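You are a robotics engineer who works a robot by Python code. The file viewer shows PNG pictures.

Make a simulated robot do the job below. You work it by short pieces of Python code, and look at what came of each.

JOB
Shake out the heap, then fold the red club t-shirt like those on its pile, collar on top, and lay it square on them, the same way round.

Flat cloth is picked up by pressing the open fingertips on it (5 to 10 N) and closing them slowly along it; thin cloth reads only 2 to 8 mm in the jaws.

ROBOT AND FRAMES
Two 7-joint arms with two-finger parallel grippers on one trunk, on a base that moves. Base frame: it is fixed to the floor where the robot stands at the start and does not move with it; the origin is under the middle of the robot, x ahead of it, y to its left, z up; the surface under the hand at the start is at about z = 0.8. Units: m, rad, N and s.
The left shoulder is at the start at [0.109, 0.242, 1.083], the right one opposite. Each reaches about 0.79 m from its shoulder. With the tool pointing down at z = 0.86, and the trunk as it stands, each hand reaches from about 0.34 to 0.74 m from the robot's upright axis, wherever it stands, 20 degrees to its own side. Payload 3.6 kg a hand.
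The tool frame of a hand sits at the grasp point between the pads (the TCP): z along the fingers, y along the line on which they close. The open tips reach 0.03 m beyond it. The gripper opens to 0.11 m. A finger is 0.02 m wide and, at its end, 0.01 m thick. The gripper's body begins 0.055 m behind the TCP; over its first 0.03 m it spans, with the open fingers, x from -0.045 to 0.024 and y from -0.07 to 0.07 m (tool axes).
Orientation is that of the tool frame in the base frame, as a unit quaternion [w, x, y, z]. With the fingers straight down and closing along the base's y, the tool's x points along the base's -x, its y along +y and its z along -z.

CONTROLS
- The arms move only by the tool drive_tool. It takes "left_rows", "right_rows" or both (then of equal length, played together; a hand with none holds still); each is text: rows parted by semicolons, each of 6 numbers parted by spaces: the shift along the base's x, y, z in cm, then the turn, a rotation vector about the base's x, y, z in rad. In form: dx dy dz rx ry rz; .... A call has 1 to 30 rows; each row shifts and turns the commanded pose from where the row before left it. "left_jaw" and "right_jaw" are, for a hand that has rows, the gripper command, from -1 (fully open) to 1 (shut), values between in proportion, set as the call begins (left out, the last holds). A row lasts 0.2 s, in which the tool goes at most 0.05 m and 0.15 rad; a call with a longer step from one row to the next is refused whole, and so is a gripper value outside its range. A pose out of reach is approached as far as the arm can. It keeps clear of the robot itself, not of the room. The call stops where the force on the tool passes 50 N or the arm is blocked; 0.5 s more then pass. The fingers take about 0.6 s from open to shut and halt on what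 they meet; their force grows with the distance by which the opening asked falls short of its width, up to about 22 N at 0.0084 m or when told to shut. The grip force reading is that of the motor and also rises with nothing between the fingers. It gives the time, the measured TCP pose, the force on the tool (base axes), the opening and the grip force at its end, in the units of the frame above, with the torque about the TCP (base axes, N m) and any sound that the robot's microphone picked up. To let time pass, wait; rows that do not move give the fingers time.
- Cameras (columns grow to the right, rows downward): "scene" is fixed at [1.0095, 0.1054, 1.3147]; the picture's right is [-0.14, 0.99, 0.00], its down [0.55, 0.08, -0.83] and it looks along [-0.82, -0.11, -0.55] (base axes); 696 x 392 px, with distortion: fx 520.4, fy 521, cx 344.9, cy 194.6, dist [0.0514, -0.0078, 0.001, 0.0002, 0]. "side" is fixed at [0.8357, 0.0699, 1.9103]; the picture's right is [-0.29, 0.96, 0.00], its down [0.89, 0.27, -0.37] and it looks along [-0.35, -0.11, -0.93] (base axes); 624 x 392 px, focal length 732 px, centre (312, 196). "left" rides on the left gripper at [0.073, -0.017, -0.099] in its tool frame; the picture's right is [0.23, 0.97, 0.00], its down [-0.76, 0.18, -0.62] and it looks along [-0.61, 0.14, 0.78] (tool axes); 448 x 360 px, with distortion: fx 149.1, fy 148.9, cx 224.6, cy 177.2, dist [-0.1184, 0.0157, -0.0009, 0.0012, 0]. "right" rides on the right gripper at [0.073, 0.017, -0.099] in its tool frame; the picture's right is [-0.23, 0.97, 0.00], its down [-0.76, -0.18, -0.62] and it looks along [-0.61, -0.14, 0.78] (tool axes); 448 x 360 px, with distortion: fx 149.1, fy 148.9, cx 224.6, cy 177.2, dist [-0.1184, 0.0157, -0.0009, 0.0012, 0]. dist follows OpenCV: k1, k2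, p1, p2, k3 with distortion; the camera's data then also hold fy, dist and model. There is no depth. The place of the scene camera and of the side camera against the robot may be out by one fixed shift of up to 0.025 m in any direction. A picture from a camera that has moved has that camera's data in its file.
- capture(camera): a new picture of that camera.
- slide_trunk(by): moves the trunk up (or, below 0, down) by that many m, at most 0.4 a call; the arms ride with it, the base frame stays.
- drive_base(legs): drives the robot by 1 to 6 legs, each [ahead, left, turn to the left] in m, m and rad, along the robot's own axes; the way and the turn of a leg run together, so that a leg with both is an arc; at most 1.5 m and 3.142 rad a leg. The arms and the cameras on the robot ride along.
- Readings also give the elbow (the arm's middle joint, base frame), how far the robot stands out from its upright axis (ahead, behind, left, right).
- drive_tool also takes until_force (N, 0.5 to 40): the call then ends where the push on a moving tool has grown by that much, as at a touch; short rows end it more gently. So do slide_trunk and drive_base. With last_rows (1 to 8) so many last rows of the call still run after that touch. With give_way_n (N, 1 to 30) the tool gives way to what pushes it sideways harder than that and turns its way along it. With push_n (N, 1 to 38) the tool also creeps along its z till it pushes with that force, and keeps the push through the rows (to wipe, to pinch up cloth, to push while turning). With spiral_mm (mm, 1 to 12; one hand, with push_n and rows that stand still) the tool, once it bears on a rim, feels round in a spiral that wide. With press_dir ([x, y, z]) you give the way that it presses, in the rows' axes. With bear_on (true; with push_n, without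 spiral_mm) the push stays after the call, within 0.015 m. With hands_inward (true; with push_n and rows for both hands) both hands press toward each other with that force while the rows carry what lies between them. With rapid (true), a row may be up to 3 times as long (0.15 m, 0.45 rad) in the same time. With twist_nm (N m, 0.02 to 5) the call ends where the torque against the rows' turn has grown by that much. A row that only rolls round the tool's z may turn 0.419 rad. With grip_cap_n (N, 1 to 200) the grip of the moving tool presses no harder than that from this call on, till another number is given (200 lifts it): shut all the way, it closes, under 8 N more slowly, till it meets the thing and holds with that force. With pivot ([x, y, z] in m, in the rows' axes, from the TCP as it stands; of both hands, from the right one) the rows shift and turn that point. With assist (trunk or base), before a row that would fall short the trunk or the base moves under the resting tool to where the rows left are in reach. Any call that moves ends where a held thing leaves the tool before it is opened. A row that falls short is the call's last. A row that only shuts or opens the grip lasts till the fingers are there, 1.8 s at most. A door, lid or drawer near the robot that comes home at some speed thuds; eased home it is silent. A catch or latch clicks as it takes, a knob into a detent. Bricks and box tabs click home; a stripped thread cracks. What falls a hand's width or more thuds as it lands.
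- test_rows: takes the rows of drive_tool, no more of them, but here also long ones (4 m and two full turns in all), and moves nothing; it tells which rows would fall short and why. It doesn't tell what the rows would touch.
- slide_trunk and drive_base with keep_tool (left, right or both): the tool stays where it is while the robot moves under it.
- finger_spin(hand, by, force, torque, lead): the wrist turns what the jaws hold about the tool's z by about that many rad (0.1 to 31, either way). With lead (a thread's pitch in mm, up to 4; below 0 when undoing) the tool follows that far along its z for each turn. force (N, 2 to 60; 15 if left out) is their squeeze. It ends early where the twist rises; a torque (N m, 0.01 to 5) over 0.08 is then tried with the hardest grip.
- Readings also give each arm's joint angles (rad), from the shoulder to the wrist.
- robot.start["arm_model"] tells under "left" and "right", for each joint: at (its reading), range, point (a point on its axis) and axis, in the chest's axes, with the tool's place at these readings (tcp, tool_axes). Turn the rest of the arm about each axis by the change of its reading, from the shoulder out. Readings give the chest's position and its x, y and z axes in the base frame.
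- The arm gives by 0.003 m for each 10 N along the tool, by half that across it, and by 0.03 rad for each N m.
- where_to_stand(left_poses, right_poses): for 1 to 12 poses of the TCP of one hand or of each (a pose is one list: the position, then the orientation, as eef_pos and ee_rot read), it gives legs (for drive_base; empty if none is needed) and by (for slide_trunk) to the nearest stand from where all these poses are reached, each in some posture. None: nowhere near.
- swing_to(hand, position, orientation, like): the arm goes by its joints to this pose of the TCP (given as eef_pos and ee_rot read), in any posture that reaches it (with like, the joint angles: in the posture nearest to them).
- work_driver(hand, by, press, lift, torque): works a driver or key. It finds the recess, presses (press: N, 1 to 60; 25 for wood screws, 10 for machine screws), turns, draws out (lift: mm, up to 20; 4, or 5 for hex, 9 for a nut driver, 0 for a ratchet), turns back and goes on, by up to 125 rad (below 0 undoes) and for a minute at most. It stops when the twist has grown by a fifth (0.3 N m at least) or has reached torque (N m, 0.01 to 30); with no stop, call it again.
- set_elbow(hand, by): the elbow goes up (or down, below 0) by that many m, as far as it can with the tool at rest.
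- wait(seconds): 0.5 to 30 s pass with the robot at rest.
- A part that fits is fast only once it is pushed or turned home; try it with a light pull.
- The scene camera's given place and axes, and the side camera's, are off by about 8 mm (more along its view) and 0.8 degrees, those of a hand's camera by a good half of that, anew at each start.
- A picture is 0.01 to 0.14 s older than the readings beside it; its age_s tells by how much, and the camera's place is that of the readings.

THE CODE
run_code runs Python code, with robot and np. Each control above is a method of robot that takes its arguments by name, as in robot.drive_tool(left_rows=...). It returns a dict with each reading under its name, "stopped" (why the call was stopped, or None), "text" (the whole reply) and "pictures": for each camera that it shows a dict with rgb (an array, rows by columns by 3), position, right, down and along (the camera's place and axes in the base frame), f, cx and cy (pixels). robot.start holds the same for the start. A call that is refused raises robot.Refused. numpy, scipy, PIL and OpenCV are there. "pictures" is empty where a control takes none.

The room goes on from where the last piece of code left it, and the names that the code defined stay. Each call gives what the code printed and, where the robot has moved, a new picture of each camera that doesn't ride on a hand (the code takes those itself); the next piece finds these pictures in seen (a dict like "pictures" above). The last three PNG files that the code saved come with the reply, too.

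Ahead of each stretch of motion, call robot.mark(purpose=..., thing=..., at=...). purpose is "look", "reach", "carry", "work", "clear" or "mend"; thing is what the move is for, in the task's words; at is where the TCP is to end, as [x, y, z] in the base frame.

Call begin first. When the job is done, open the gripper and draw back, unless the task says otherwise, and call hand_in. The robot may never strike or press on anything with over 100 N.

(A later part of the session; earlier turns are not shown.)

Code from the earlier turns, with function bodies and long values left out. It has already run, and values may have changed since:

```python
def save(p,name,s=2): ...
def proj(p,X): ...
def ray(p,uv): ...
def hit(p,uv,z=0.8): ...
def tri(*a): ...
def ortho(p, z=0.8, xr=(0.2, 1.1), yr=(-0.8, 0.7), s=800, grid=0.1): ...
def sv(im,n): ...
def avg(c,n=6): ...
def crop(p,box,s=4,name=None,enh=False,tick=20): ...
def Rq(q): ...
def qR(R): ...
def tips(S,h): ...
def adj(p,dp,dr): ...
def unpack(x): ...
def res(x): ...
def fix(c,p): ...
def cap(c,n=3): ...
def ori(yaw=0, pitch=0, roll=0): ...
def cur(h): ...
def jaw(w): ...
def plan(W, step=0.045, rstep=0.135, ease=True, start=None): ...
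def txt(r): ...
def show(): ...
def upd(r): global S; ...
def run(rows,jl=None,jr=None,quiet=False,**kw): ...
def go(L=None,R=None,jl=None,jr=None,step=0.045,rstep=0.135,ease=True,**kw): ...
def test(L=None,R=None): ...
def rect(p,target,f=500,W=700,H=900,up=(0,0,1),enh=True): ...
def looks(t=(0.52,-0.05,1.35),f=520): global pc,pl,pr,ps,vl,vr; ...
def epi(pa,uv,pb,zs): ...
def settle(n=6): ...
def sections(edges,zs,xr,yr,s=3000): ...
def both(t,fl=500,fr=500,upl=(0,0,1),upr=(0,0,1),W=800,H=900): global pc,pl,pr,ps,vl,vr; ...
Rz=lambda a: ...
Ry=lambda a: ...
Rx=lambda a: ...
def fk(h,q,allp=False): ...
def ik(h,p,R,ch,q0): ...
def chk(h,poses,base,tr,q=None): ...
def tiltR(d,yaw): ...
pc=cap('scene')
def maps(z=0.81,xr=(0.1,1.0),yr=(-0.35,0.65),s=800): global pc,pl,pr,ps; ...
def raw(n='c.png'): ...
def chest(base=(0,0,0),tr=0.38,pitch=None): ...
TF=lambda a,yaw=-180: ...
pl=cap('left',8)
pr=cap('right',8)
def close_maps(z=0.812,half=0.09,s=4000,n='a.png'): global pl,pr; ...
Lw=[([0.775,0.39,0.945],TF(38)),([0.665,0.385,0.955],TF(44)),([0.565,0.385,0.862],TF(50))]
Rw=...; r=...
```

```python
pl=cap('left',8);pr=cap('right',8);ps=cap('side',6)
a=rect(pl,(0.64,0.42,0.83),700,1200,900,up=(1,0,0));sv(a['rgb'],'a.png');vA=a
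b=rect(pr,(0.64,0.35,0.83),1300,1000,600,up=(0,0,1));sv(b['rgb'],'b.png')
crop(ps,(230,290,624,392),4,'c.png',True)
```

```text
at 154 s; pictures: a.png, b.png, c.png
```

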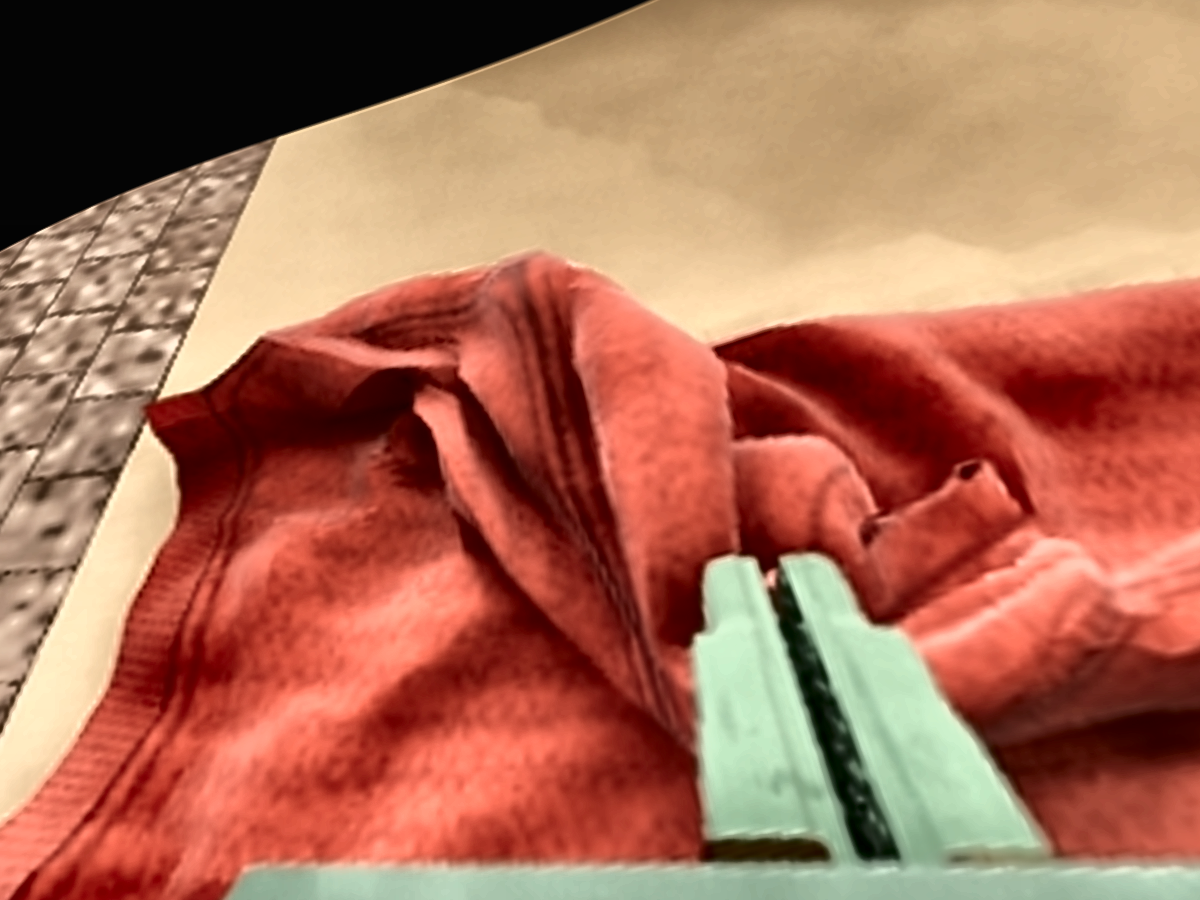

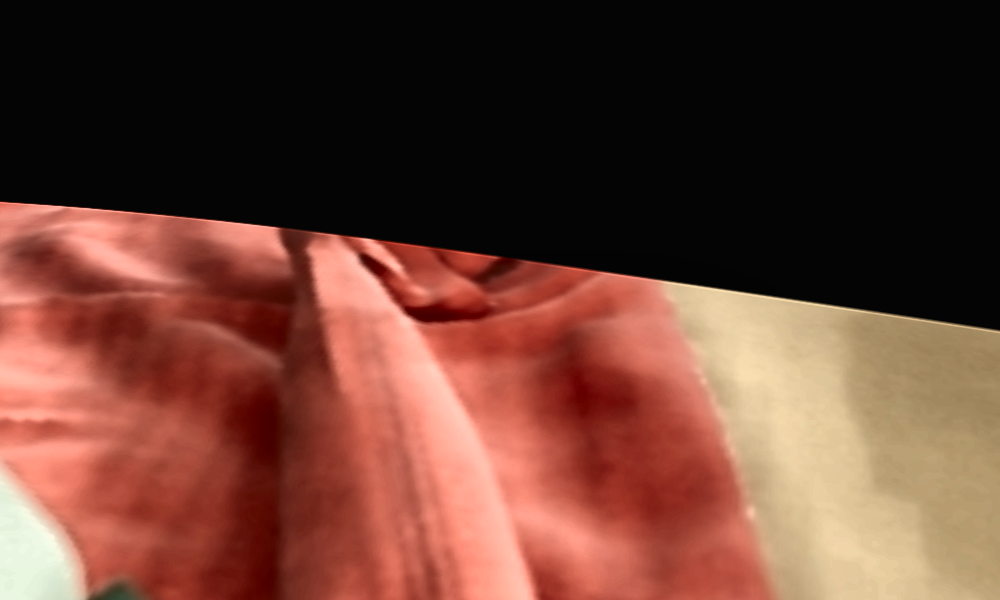

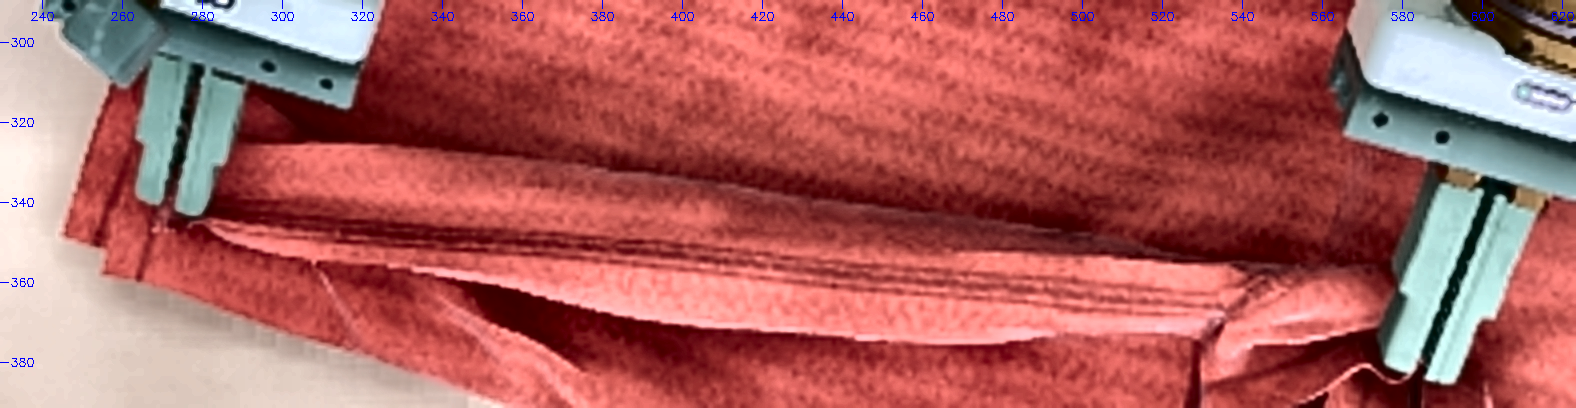

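```python
Lw=[([0.665,0.387,0.945],TF(42)),([0.775,0.395,0.935],TF(36)),([0.822,0.40,0.875],TF(32)),([0.825,0.40,0.848],TF(30))]
Rw=[([0.685,-0.042,0.905],TF(32)),([0.745,-0.04,0.91],TF(28)),([0.795,-0.036,0.87],TF(26)),([0.805,-0.034,0.846],TF(26))]
r=test(L=Lw,R=Rw)
if 'every row' in r['text']:
    robot.mark(purpose='mend',thing='red club t-shirt: lay the pleated far side back flat',at=[0.825,0.40,0.848])
    go(L=Lw,R=Rw,step=0.035)
    maps();raw()
```

```text
every row is in reach
left [0.824 0.4   0.848] F [-1.1 -1.5 -0.1] w 0.003 g 21.4 j [ 1.26  0.29 -1.39  0.64  1.27 -0.92 -2.4 ]
right [ 0.803 -0.034  0.845] F [0.  0.6 0.2] w 0.0038 g 22.0 j [ 1.49  0.26 -2.07  0.77 -1.84  0.78  0.52]
t 156.7 stopped None chest [0.1605, 0.1648, 1.2263]
at 157 s; pictures: scene, side, a.png, b.png, c.png
```

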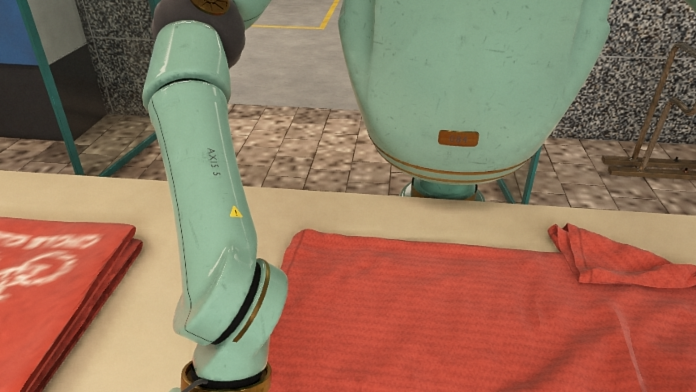

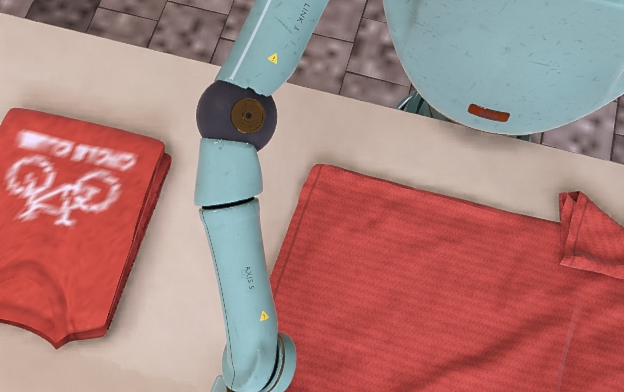

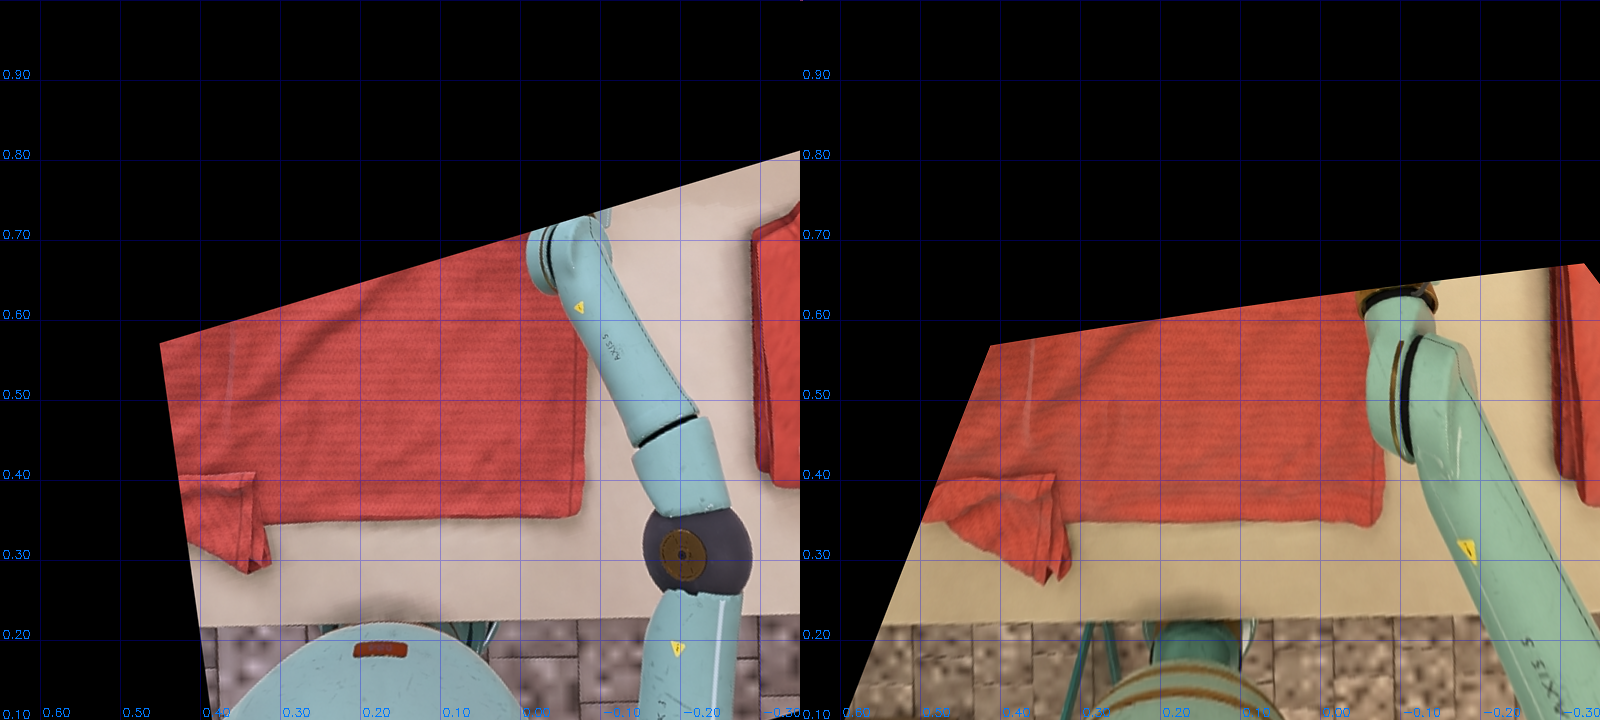

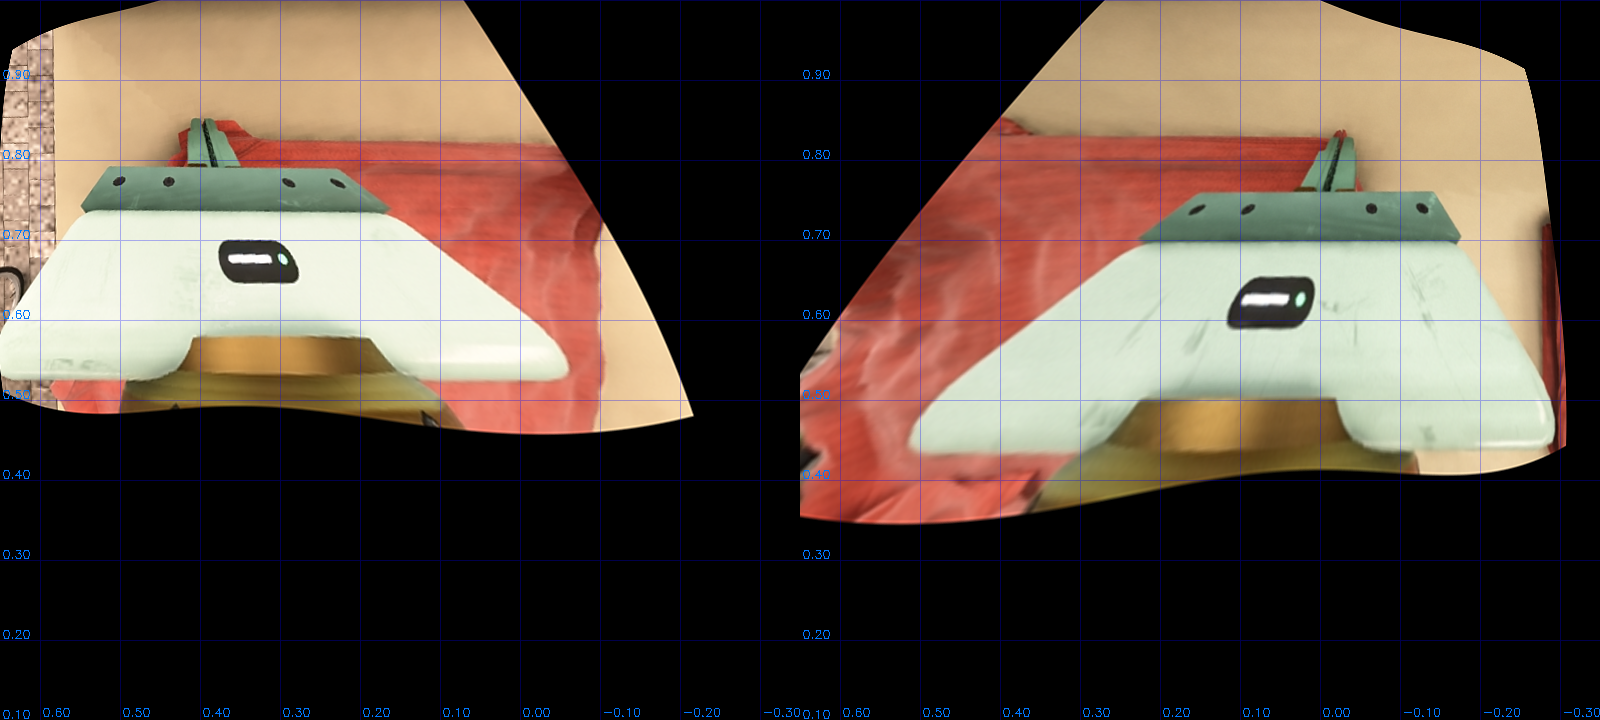

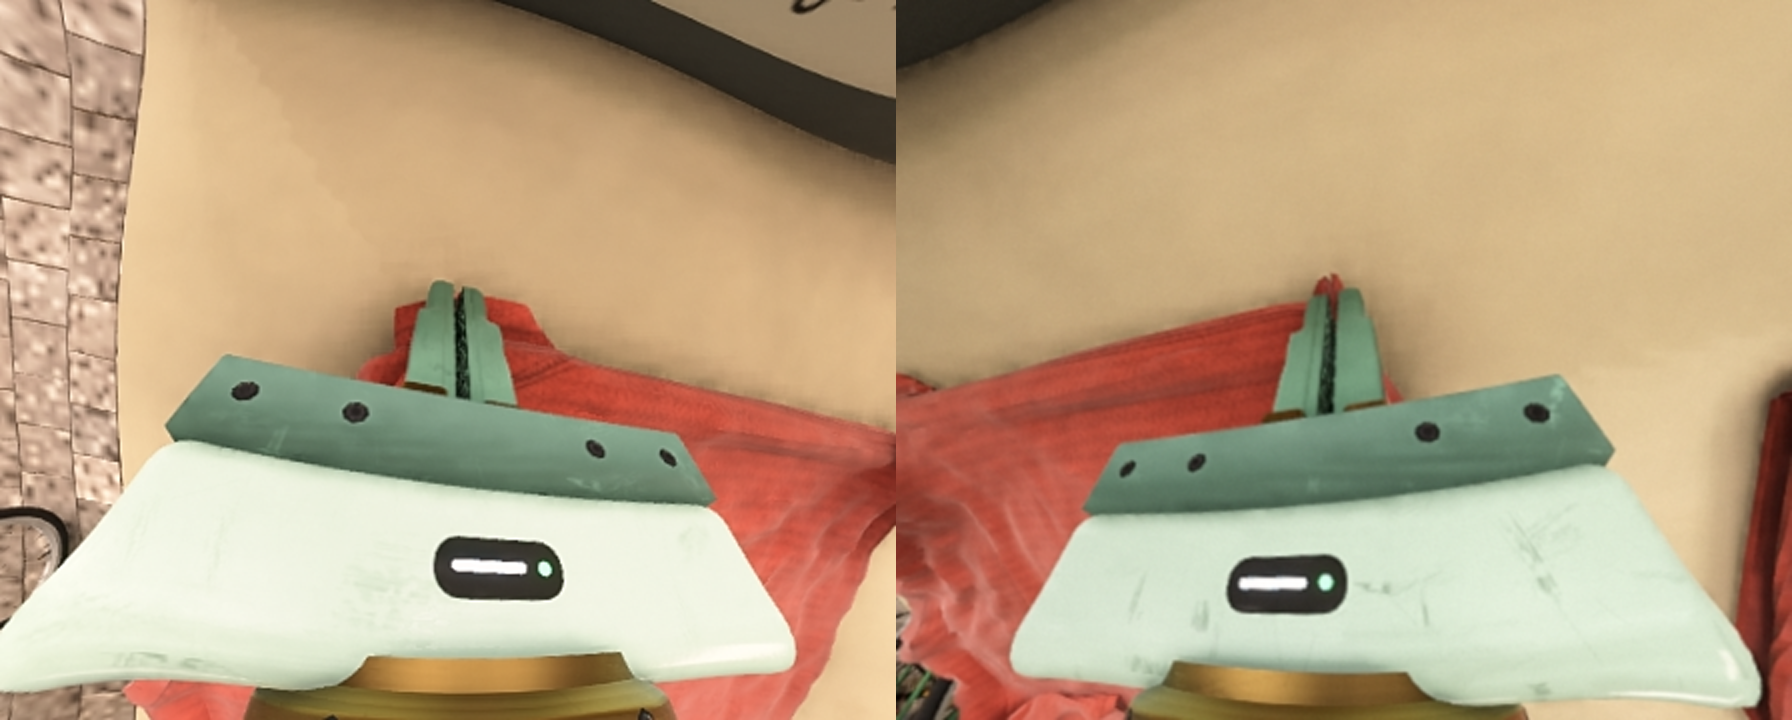

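```python
robot.mark(purpose='clear',thing='red club t-shirt, far side',at=[0.81,0.40,0.90])
Lw=[([0.818,0.40,0.89],None),([0.76,0.40,0.98],Ry(18)*ori(-150)),([0.68,0.40,1.02],Ry(0)*ori(-90))]
Rw=[([0.798,-0.034,0.89],None),([0.74,-0.045,0.97],Ry(16)*ori(-150)),([0.66,-0.055,1.0],Ry(0)*ori(-90))]
r=test(L=Lw,R=Rw)
if 'every row' in r['text']:
    rows=plan({'left':Lw,'right':Rw})
    rows={h:np.vstack([np.zeros((2,6)),v]) for h,v in rows.items()}
    run(rows,jl=jaw(0.04),jr=jaw(0.04))
    maps();A1=(pl,pr)
    o1=np.hstack([ortho(pl,0.815,(0.2,1.0),(-0.35,0.65),800),ortho(pr,0.815,(0.2,1.0),(-0.35,0.65),800)])
    robot.mark(purpose='reach',thing='red club t-shirt, near sleeve and near hem corner',at=[0.38,0.38,1.02])
    r=upd(robot.drive_base(legs=[[-0.30,-0.02,0]]));show();print(r['robot x, y, heading'],r['stands out'])
    maps();sv(o1,'c.png')
```

```text
every row is in reach
left [0.68  0.401 1.019] F [-0.4 -0.1  0. ] w 0.04 g 0.0 j [ 1.63  0.64 -1.54  1.38  2.14 -1.89 -0.23]
right [ 0.66  -0.055  1.   ] F [-0.2  0.1  0. ] w 0.0398 g 0.1 j [ 2.02  0.55 -2.23  1.49 -1.6   1.34 -1.18]
t 161.7 stopped None chest [0.16, 0.1646, 1.2278]
left [0.379 0.38  1.018] F [-0.2 -0.5 -0.3] w 0.04 g 0.0 j [ 1.63  0.64 -1.54  1.38  2.14 -1.89 -0.23]
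right [ 0.359 -0.076  0.999] F [-0.2  0.3  0.1] w 0.0398 g 0.1 j [ 2.02  0.55 -2.23  1.49 -1.6   1.34 -1.18]
t 163.9 stopped None chest [-0.141, 0.144, 1.2276]
[-0.1852, 0.1431, 0.003] [0.62, 0.32, 0.48, 0.46]
at 164 s; pictures: scene, side, a.png, b.png, c.png
```

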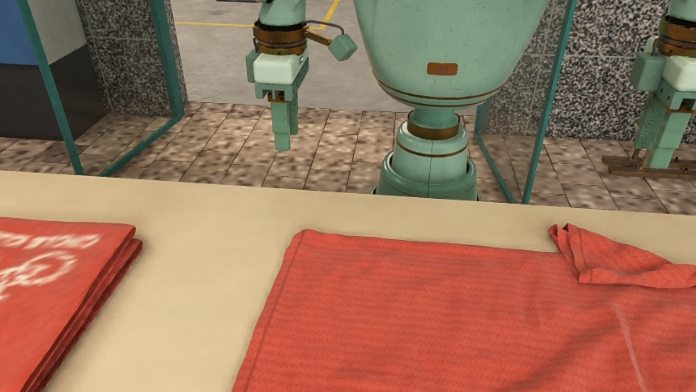

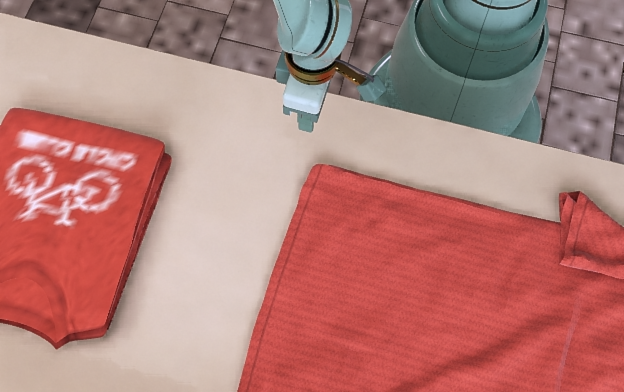

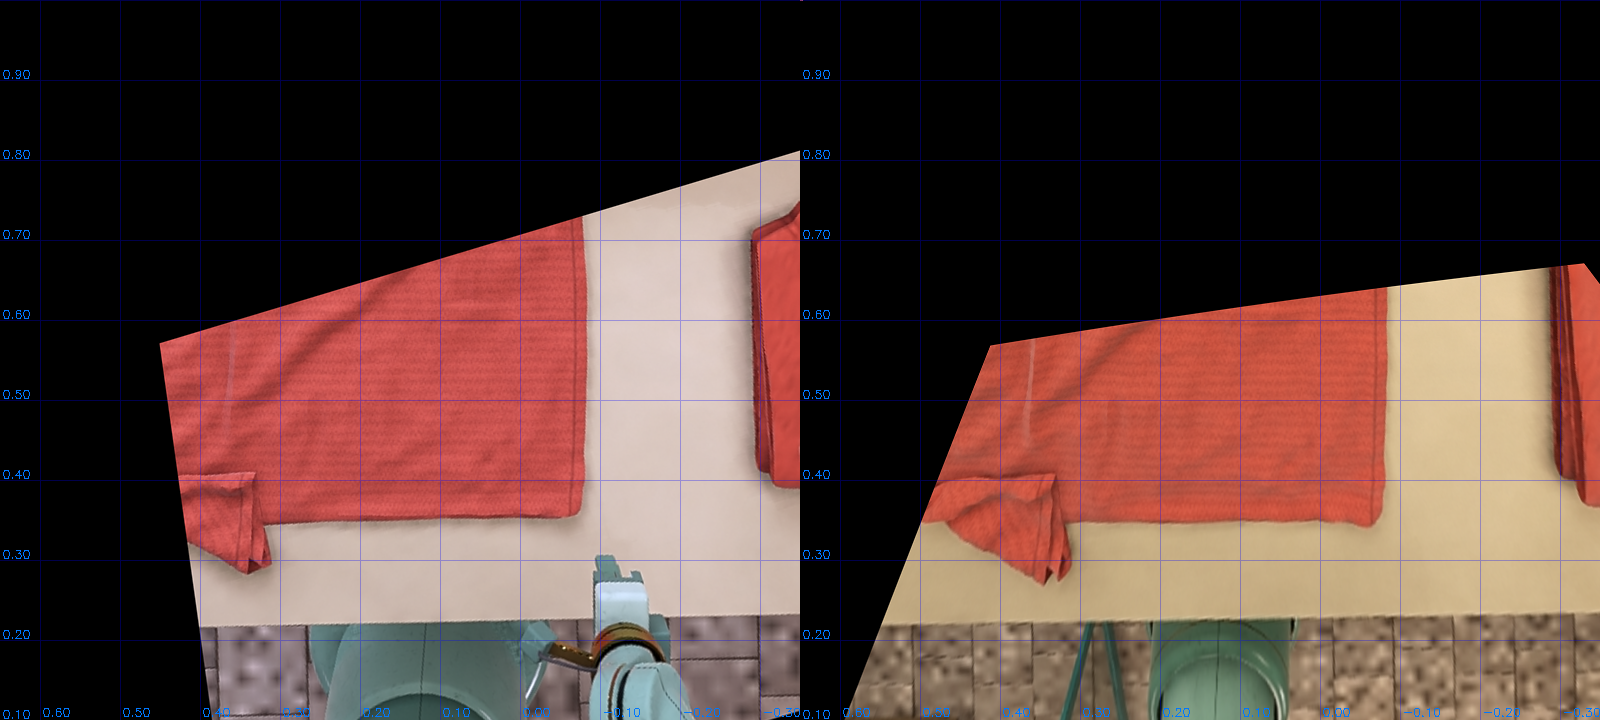

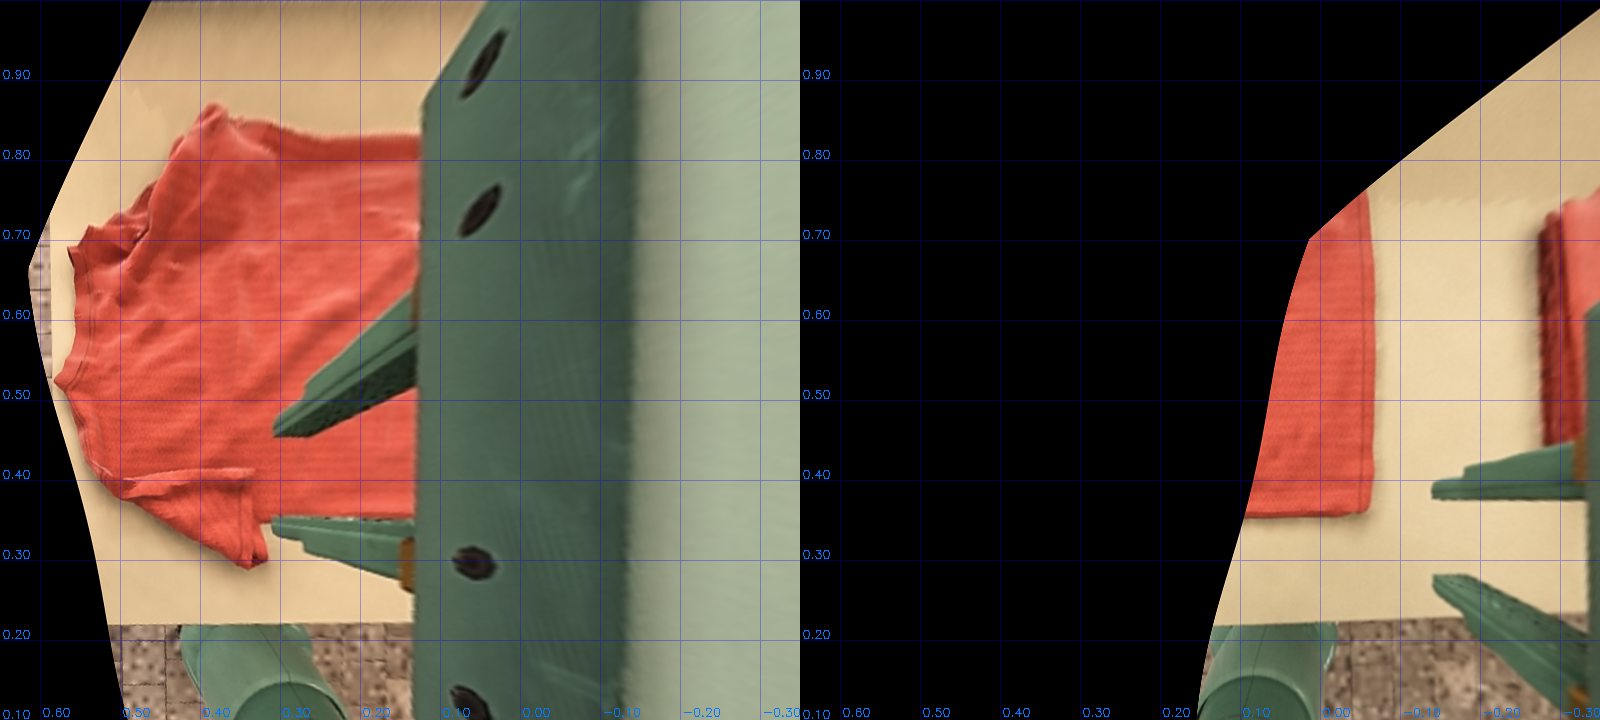

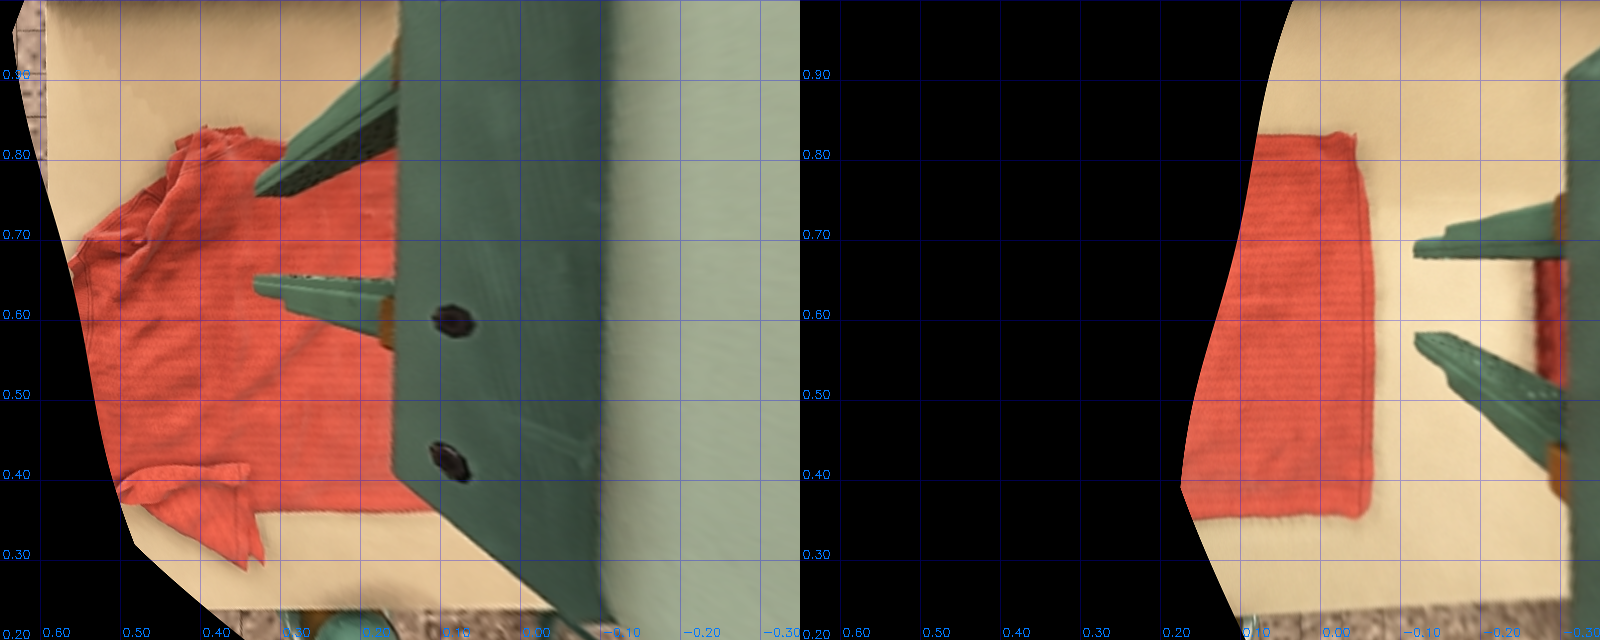

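```python
a=rect(A1[0],(0.76,0.45,0.82),1300,900,900,up=(1,0,0));b=rect(pl,(0.76,0.45,0.82),2000,900,900,up=(0,0,1))
sv(np.hstack([a['rgb'],b['rgb']]),'a.png');vFa,vFb=a,b
pl=cap('left',8)
c=rect(pl,(0.37,0.41,0.82),1100,900,800,up=(1,0,0));vN=c
d=crop(pc,(530,205,696,305),6,None,True);e=crop(ps,(540,175,624,295),5,None,True)
sv(c['rgb'],'b.png');sv(np.hstack([d,e]),'c.png')
print('top corner',tri((ps,(560,263)),(pc,(580,282))),'outer',tri((ps,(579,191)),(pc,(568,224))),'under',tri((ps,(560,193)),(pc,(550,227))))
```

```text
top corner (array([0.409191  , 0.33243971, 0.81063138]), [0.0003667989797318028, 0.00036679897973204305]) outer (array([0.28917761, 0.33899333, 0.82172675]), [0.0011512044017027412, 0.001151204401702854]) under (array([0.30092726, 0.31085578, 0.82160571]), [0.0008325510920933956, 0.0008325510920933482])
at 164 s; pictures: a.png, b.png, c.png
```

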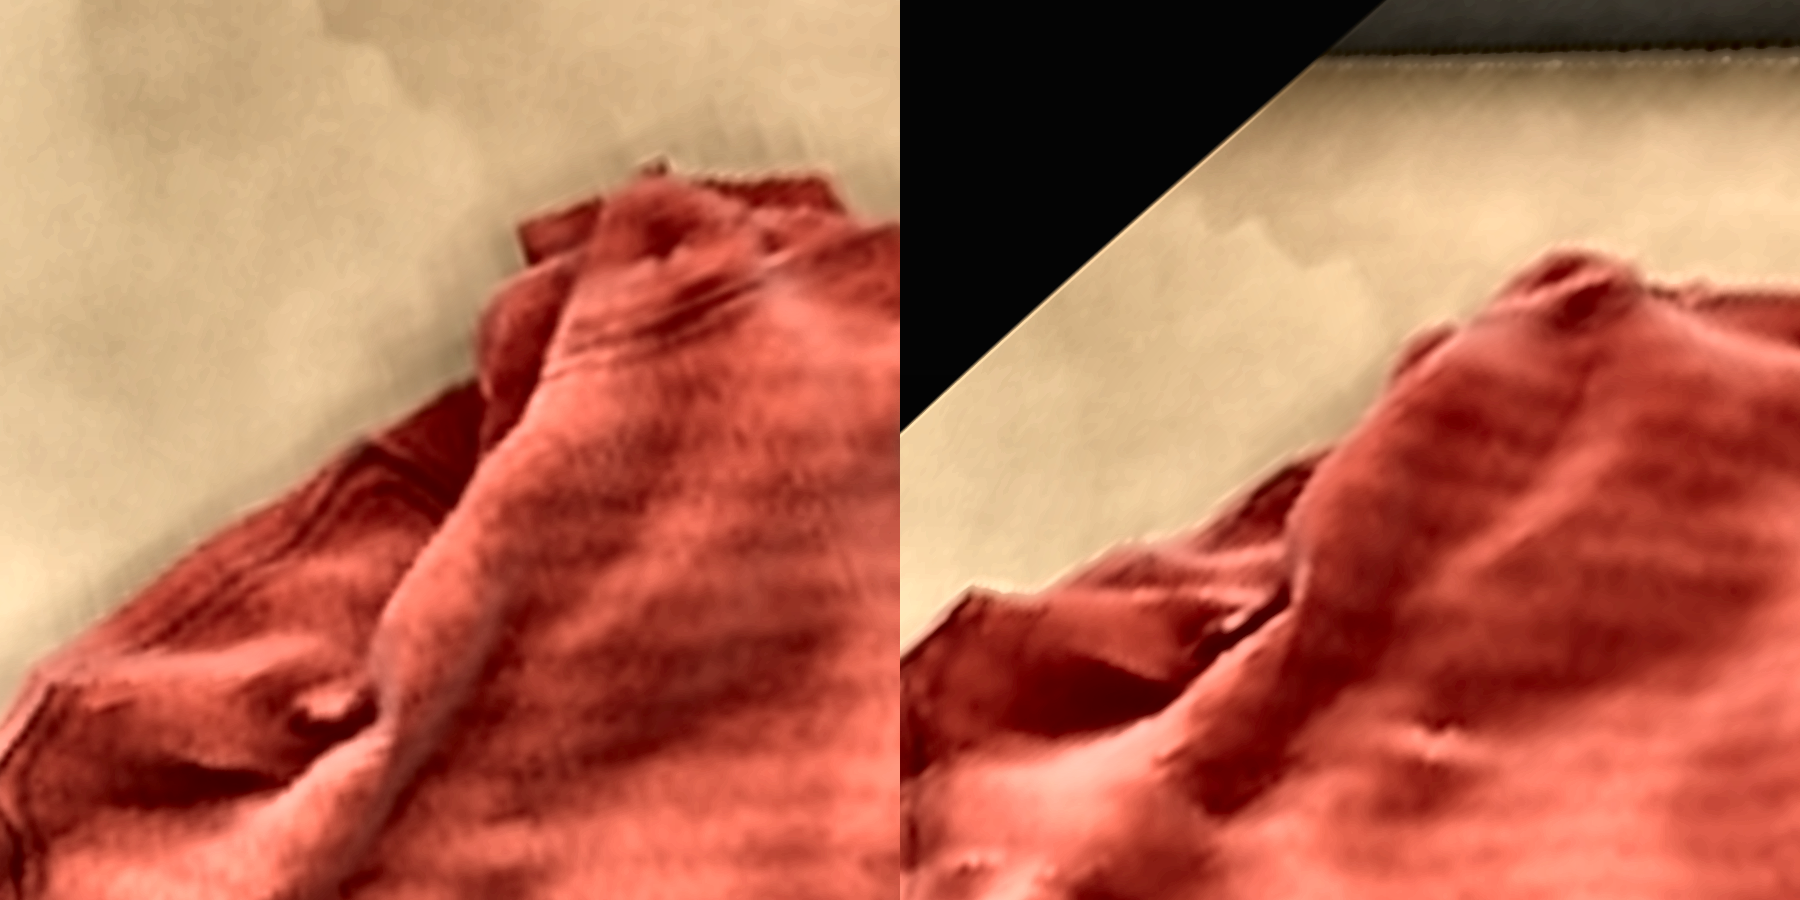

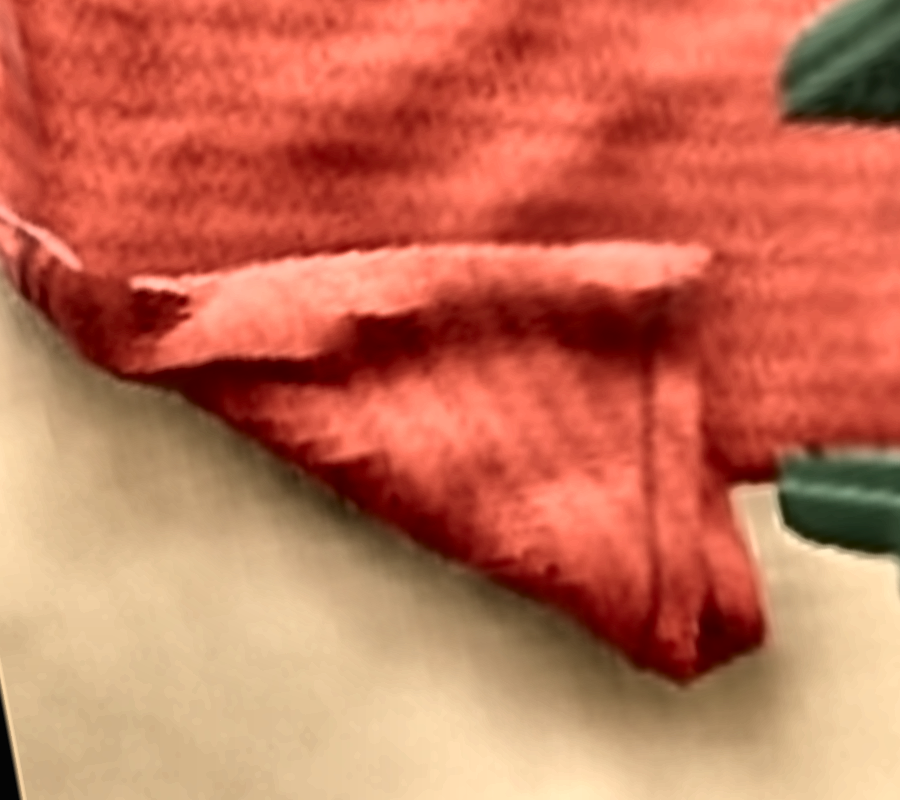

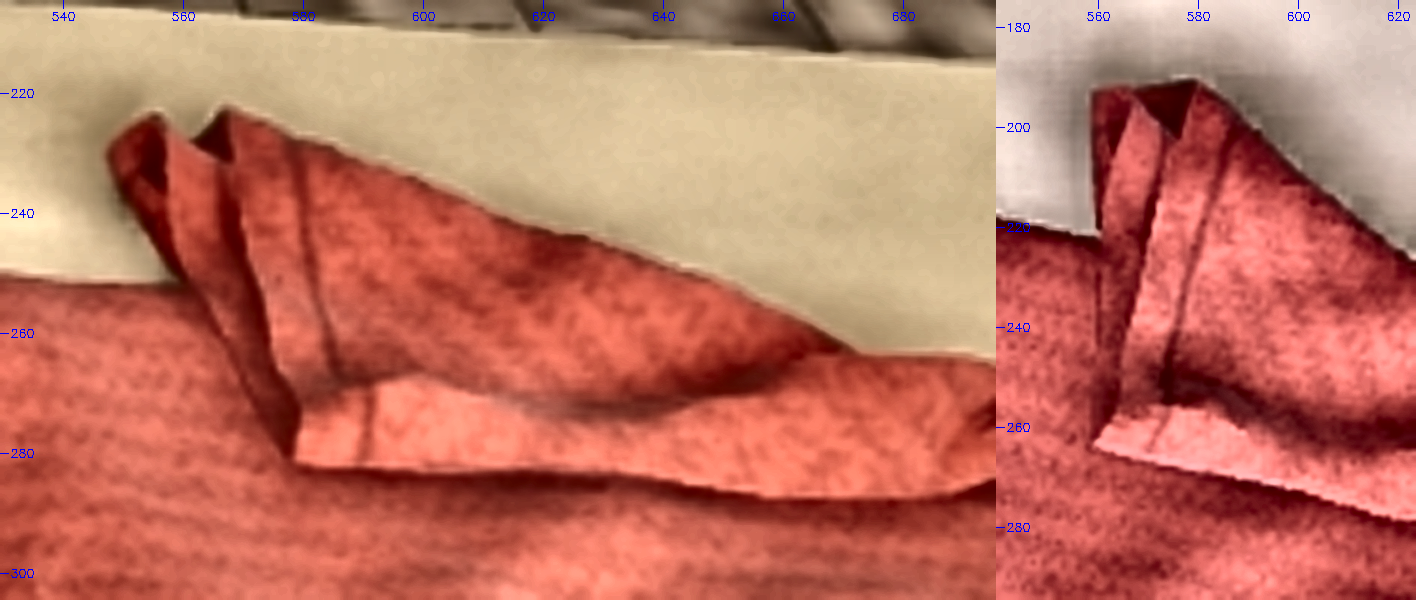

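```python
robot.mark(purpose='reach',thing='red club t-shirt, near sleeve corner and near hem corner',at=[0.403,0.352,0.84])
go(L=[([0.403,0.352,0.865],ori(-90))],R=[([0.366,-0.052,0.86],ori(-90))],jl=jaw(0.038),jr=jaw(0.042))
close_maps(0.814);raw()
```

```text
left [0.402 0.352 0.866] F [-0.4 -0.3  0. ] w 0.037 g 0.1 j [ 1.34  0.42 -1.51  1.01  1.83 -1.59 -0.49]
right [ 0.364 -0.052  0.86 ] F [-0.4  0.1  0.3] w 0.0429 g 0.1 j [ 1.69  0.41 -2.22  1.26 -1.65  1.13 -1.1 ]
t 165.3 stopped None chest [-0.1425, 0.1442, 1.2277]
at 165 s; pictures: scene, side, a.png, c.png
```

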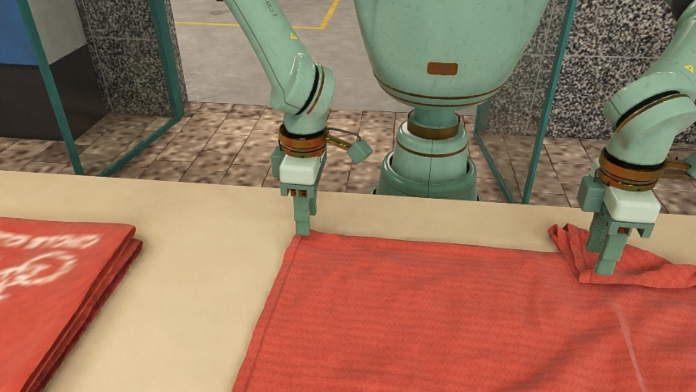

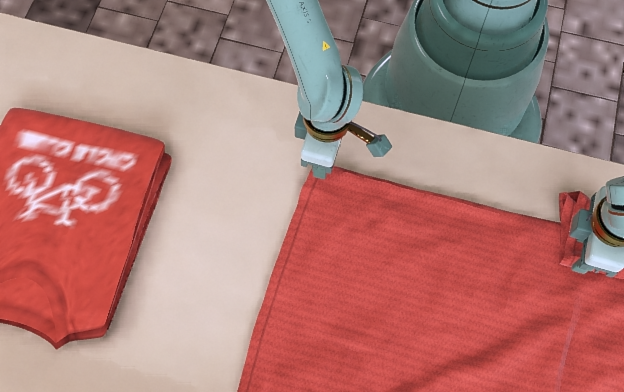

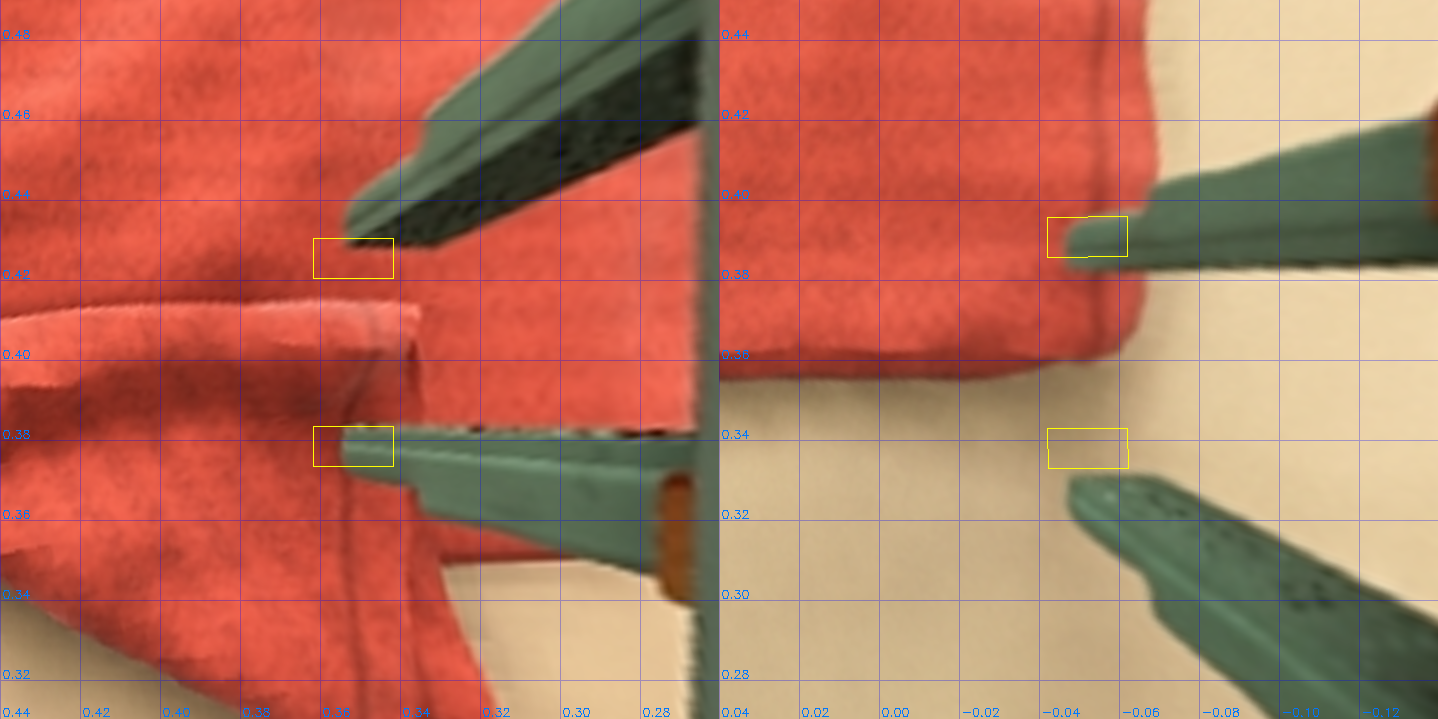

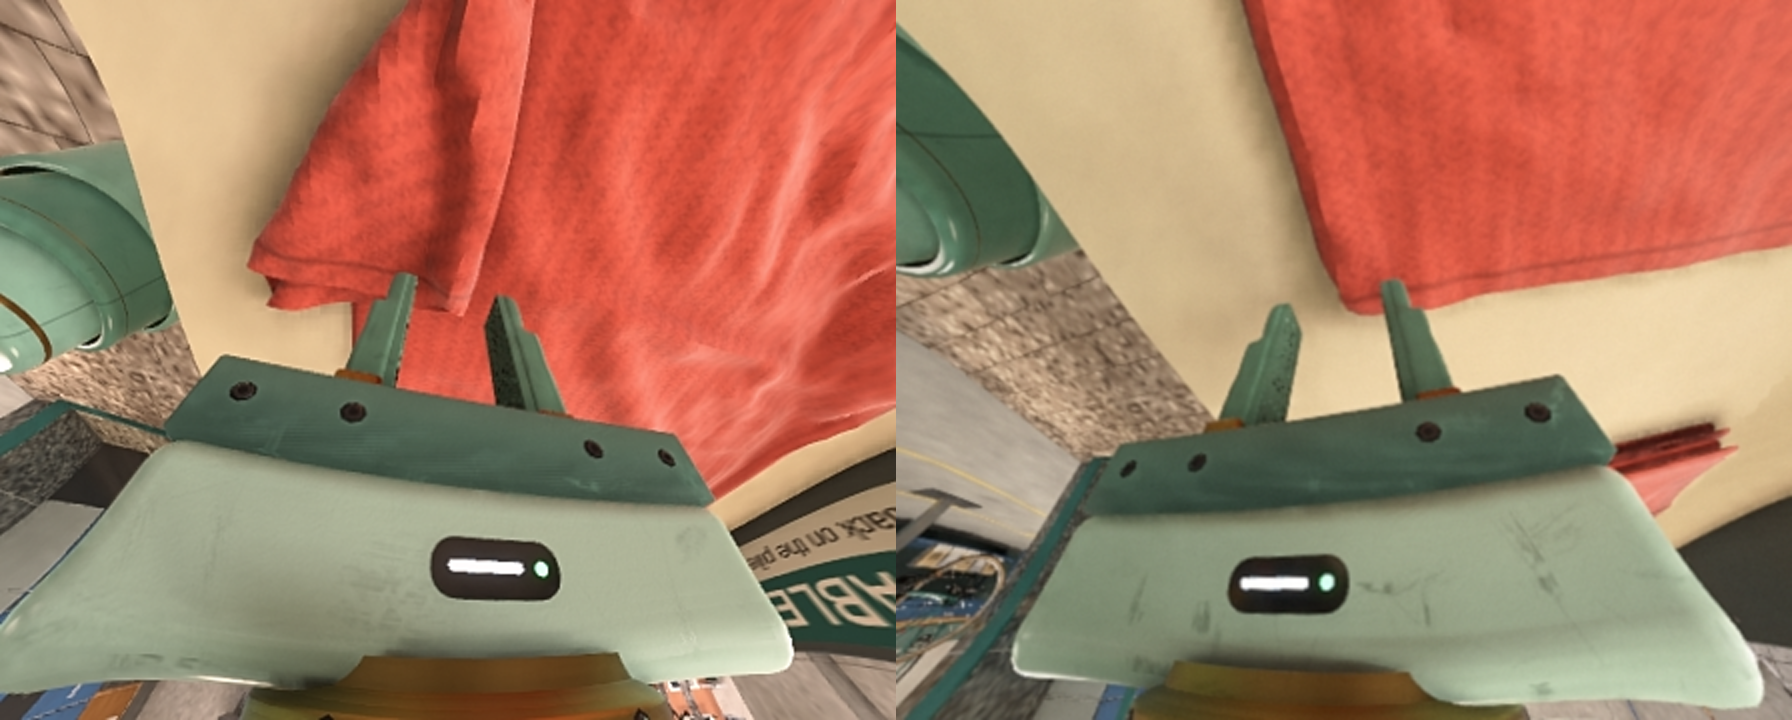

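```python
go(L=[([0.403,0.353,0.840],None)],R=[([0.372,-0.047,0.839],None)],step=0.012)
run({'right':np.zeros((3,6))},push_n=6)
run({'right':np.zeros((4,6))},jr=1,push_n=6)
run({'left':np.zeros((5,6))},jl=1,grip_cap_n=7)
close_maps(0.814);raw()
```

```text
left [0.403 0.353 0.84 ] F [ 0.1 -0.3  0.1] w 0.037 g 0.0 j [ 1.3   0.39 -1.51  0.93  1.78 -1.54 -0.56]
right [ 0.372 -0.046  0.839] F [-0.2  0.1  0.4] w 0.0429 g 0.0 j [ 1.63  0.36 -2.21  1.16 -1.64  1.12 -1.13]
t 166.4 stopped None chest [-0.1426, 0.1444, 1.2277]
left [0.402 0.354 0.841] F [ 0.  -0.1  0.2] w 0.037 g 0.0 j [ 1.3   0.39 -1.51  0.93  1.78 -1.54 -0.56]
right [ 0.372 -0.046  0.836] F [-1.  -0.8  6.3] w 0.0426 g 0.0 j [ 1.61  0.36 -2.2   1.15 -1.64  1.11 -1.13]
t 167.4 stopped None chest [-0.1434, 0.1443, 1.2276]
left [0.403 0.354 0.84 ] F [-0.2 -0.4  0.2] w 0.037 g 0.0 j [ 1.3   0.39 -1.51  0.93  1.78 -1.54 -0.56]
right [ 0.374 -0.046  0.836] F [ 0.7 -0.2  5.6] w 0.0032 g 21.8 j [ 1.61  0.36 -2.2   1.14 -1.64  1.11 -1.14]
t 168.8 stopped None chest [-0.1432, 0.1444, 1.2275]
left [0.402 0.354 0.84 ] F [-0.6 -0.1  0.1] w 0.0027 g 7.3 j [ 1.3   0.39 -1.51  0.94  1.78 -1.54 -0.55]
right [ 0.374 -0.046  0.836] F [ 0.5 -0.2  5.6] w 0.0032 g 21.7 j [ 1.61  0.36 -2.2   1.14 -1.64  1.11 -1.14]
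t 172.2 stopped None chest [-0.1432, 0.1444, 1.2275]
at 172 s; pictures: scene, side, a.png, c.png
```

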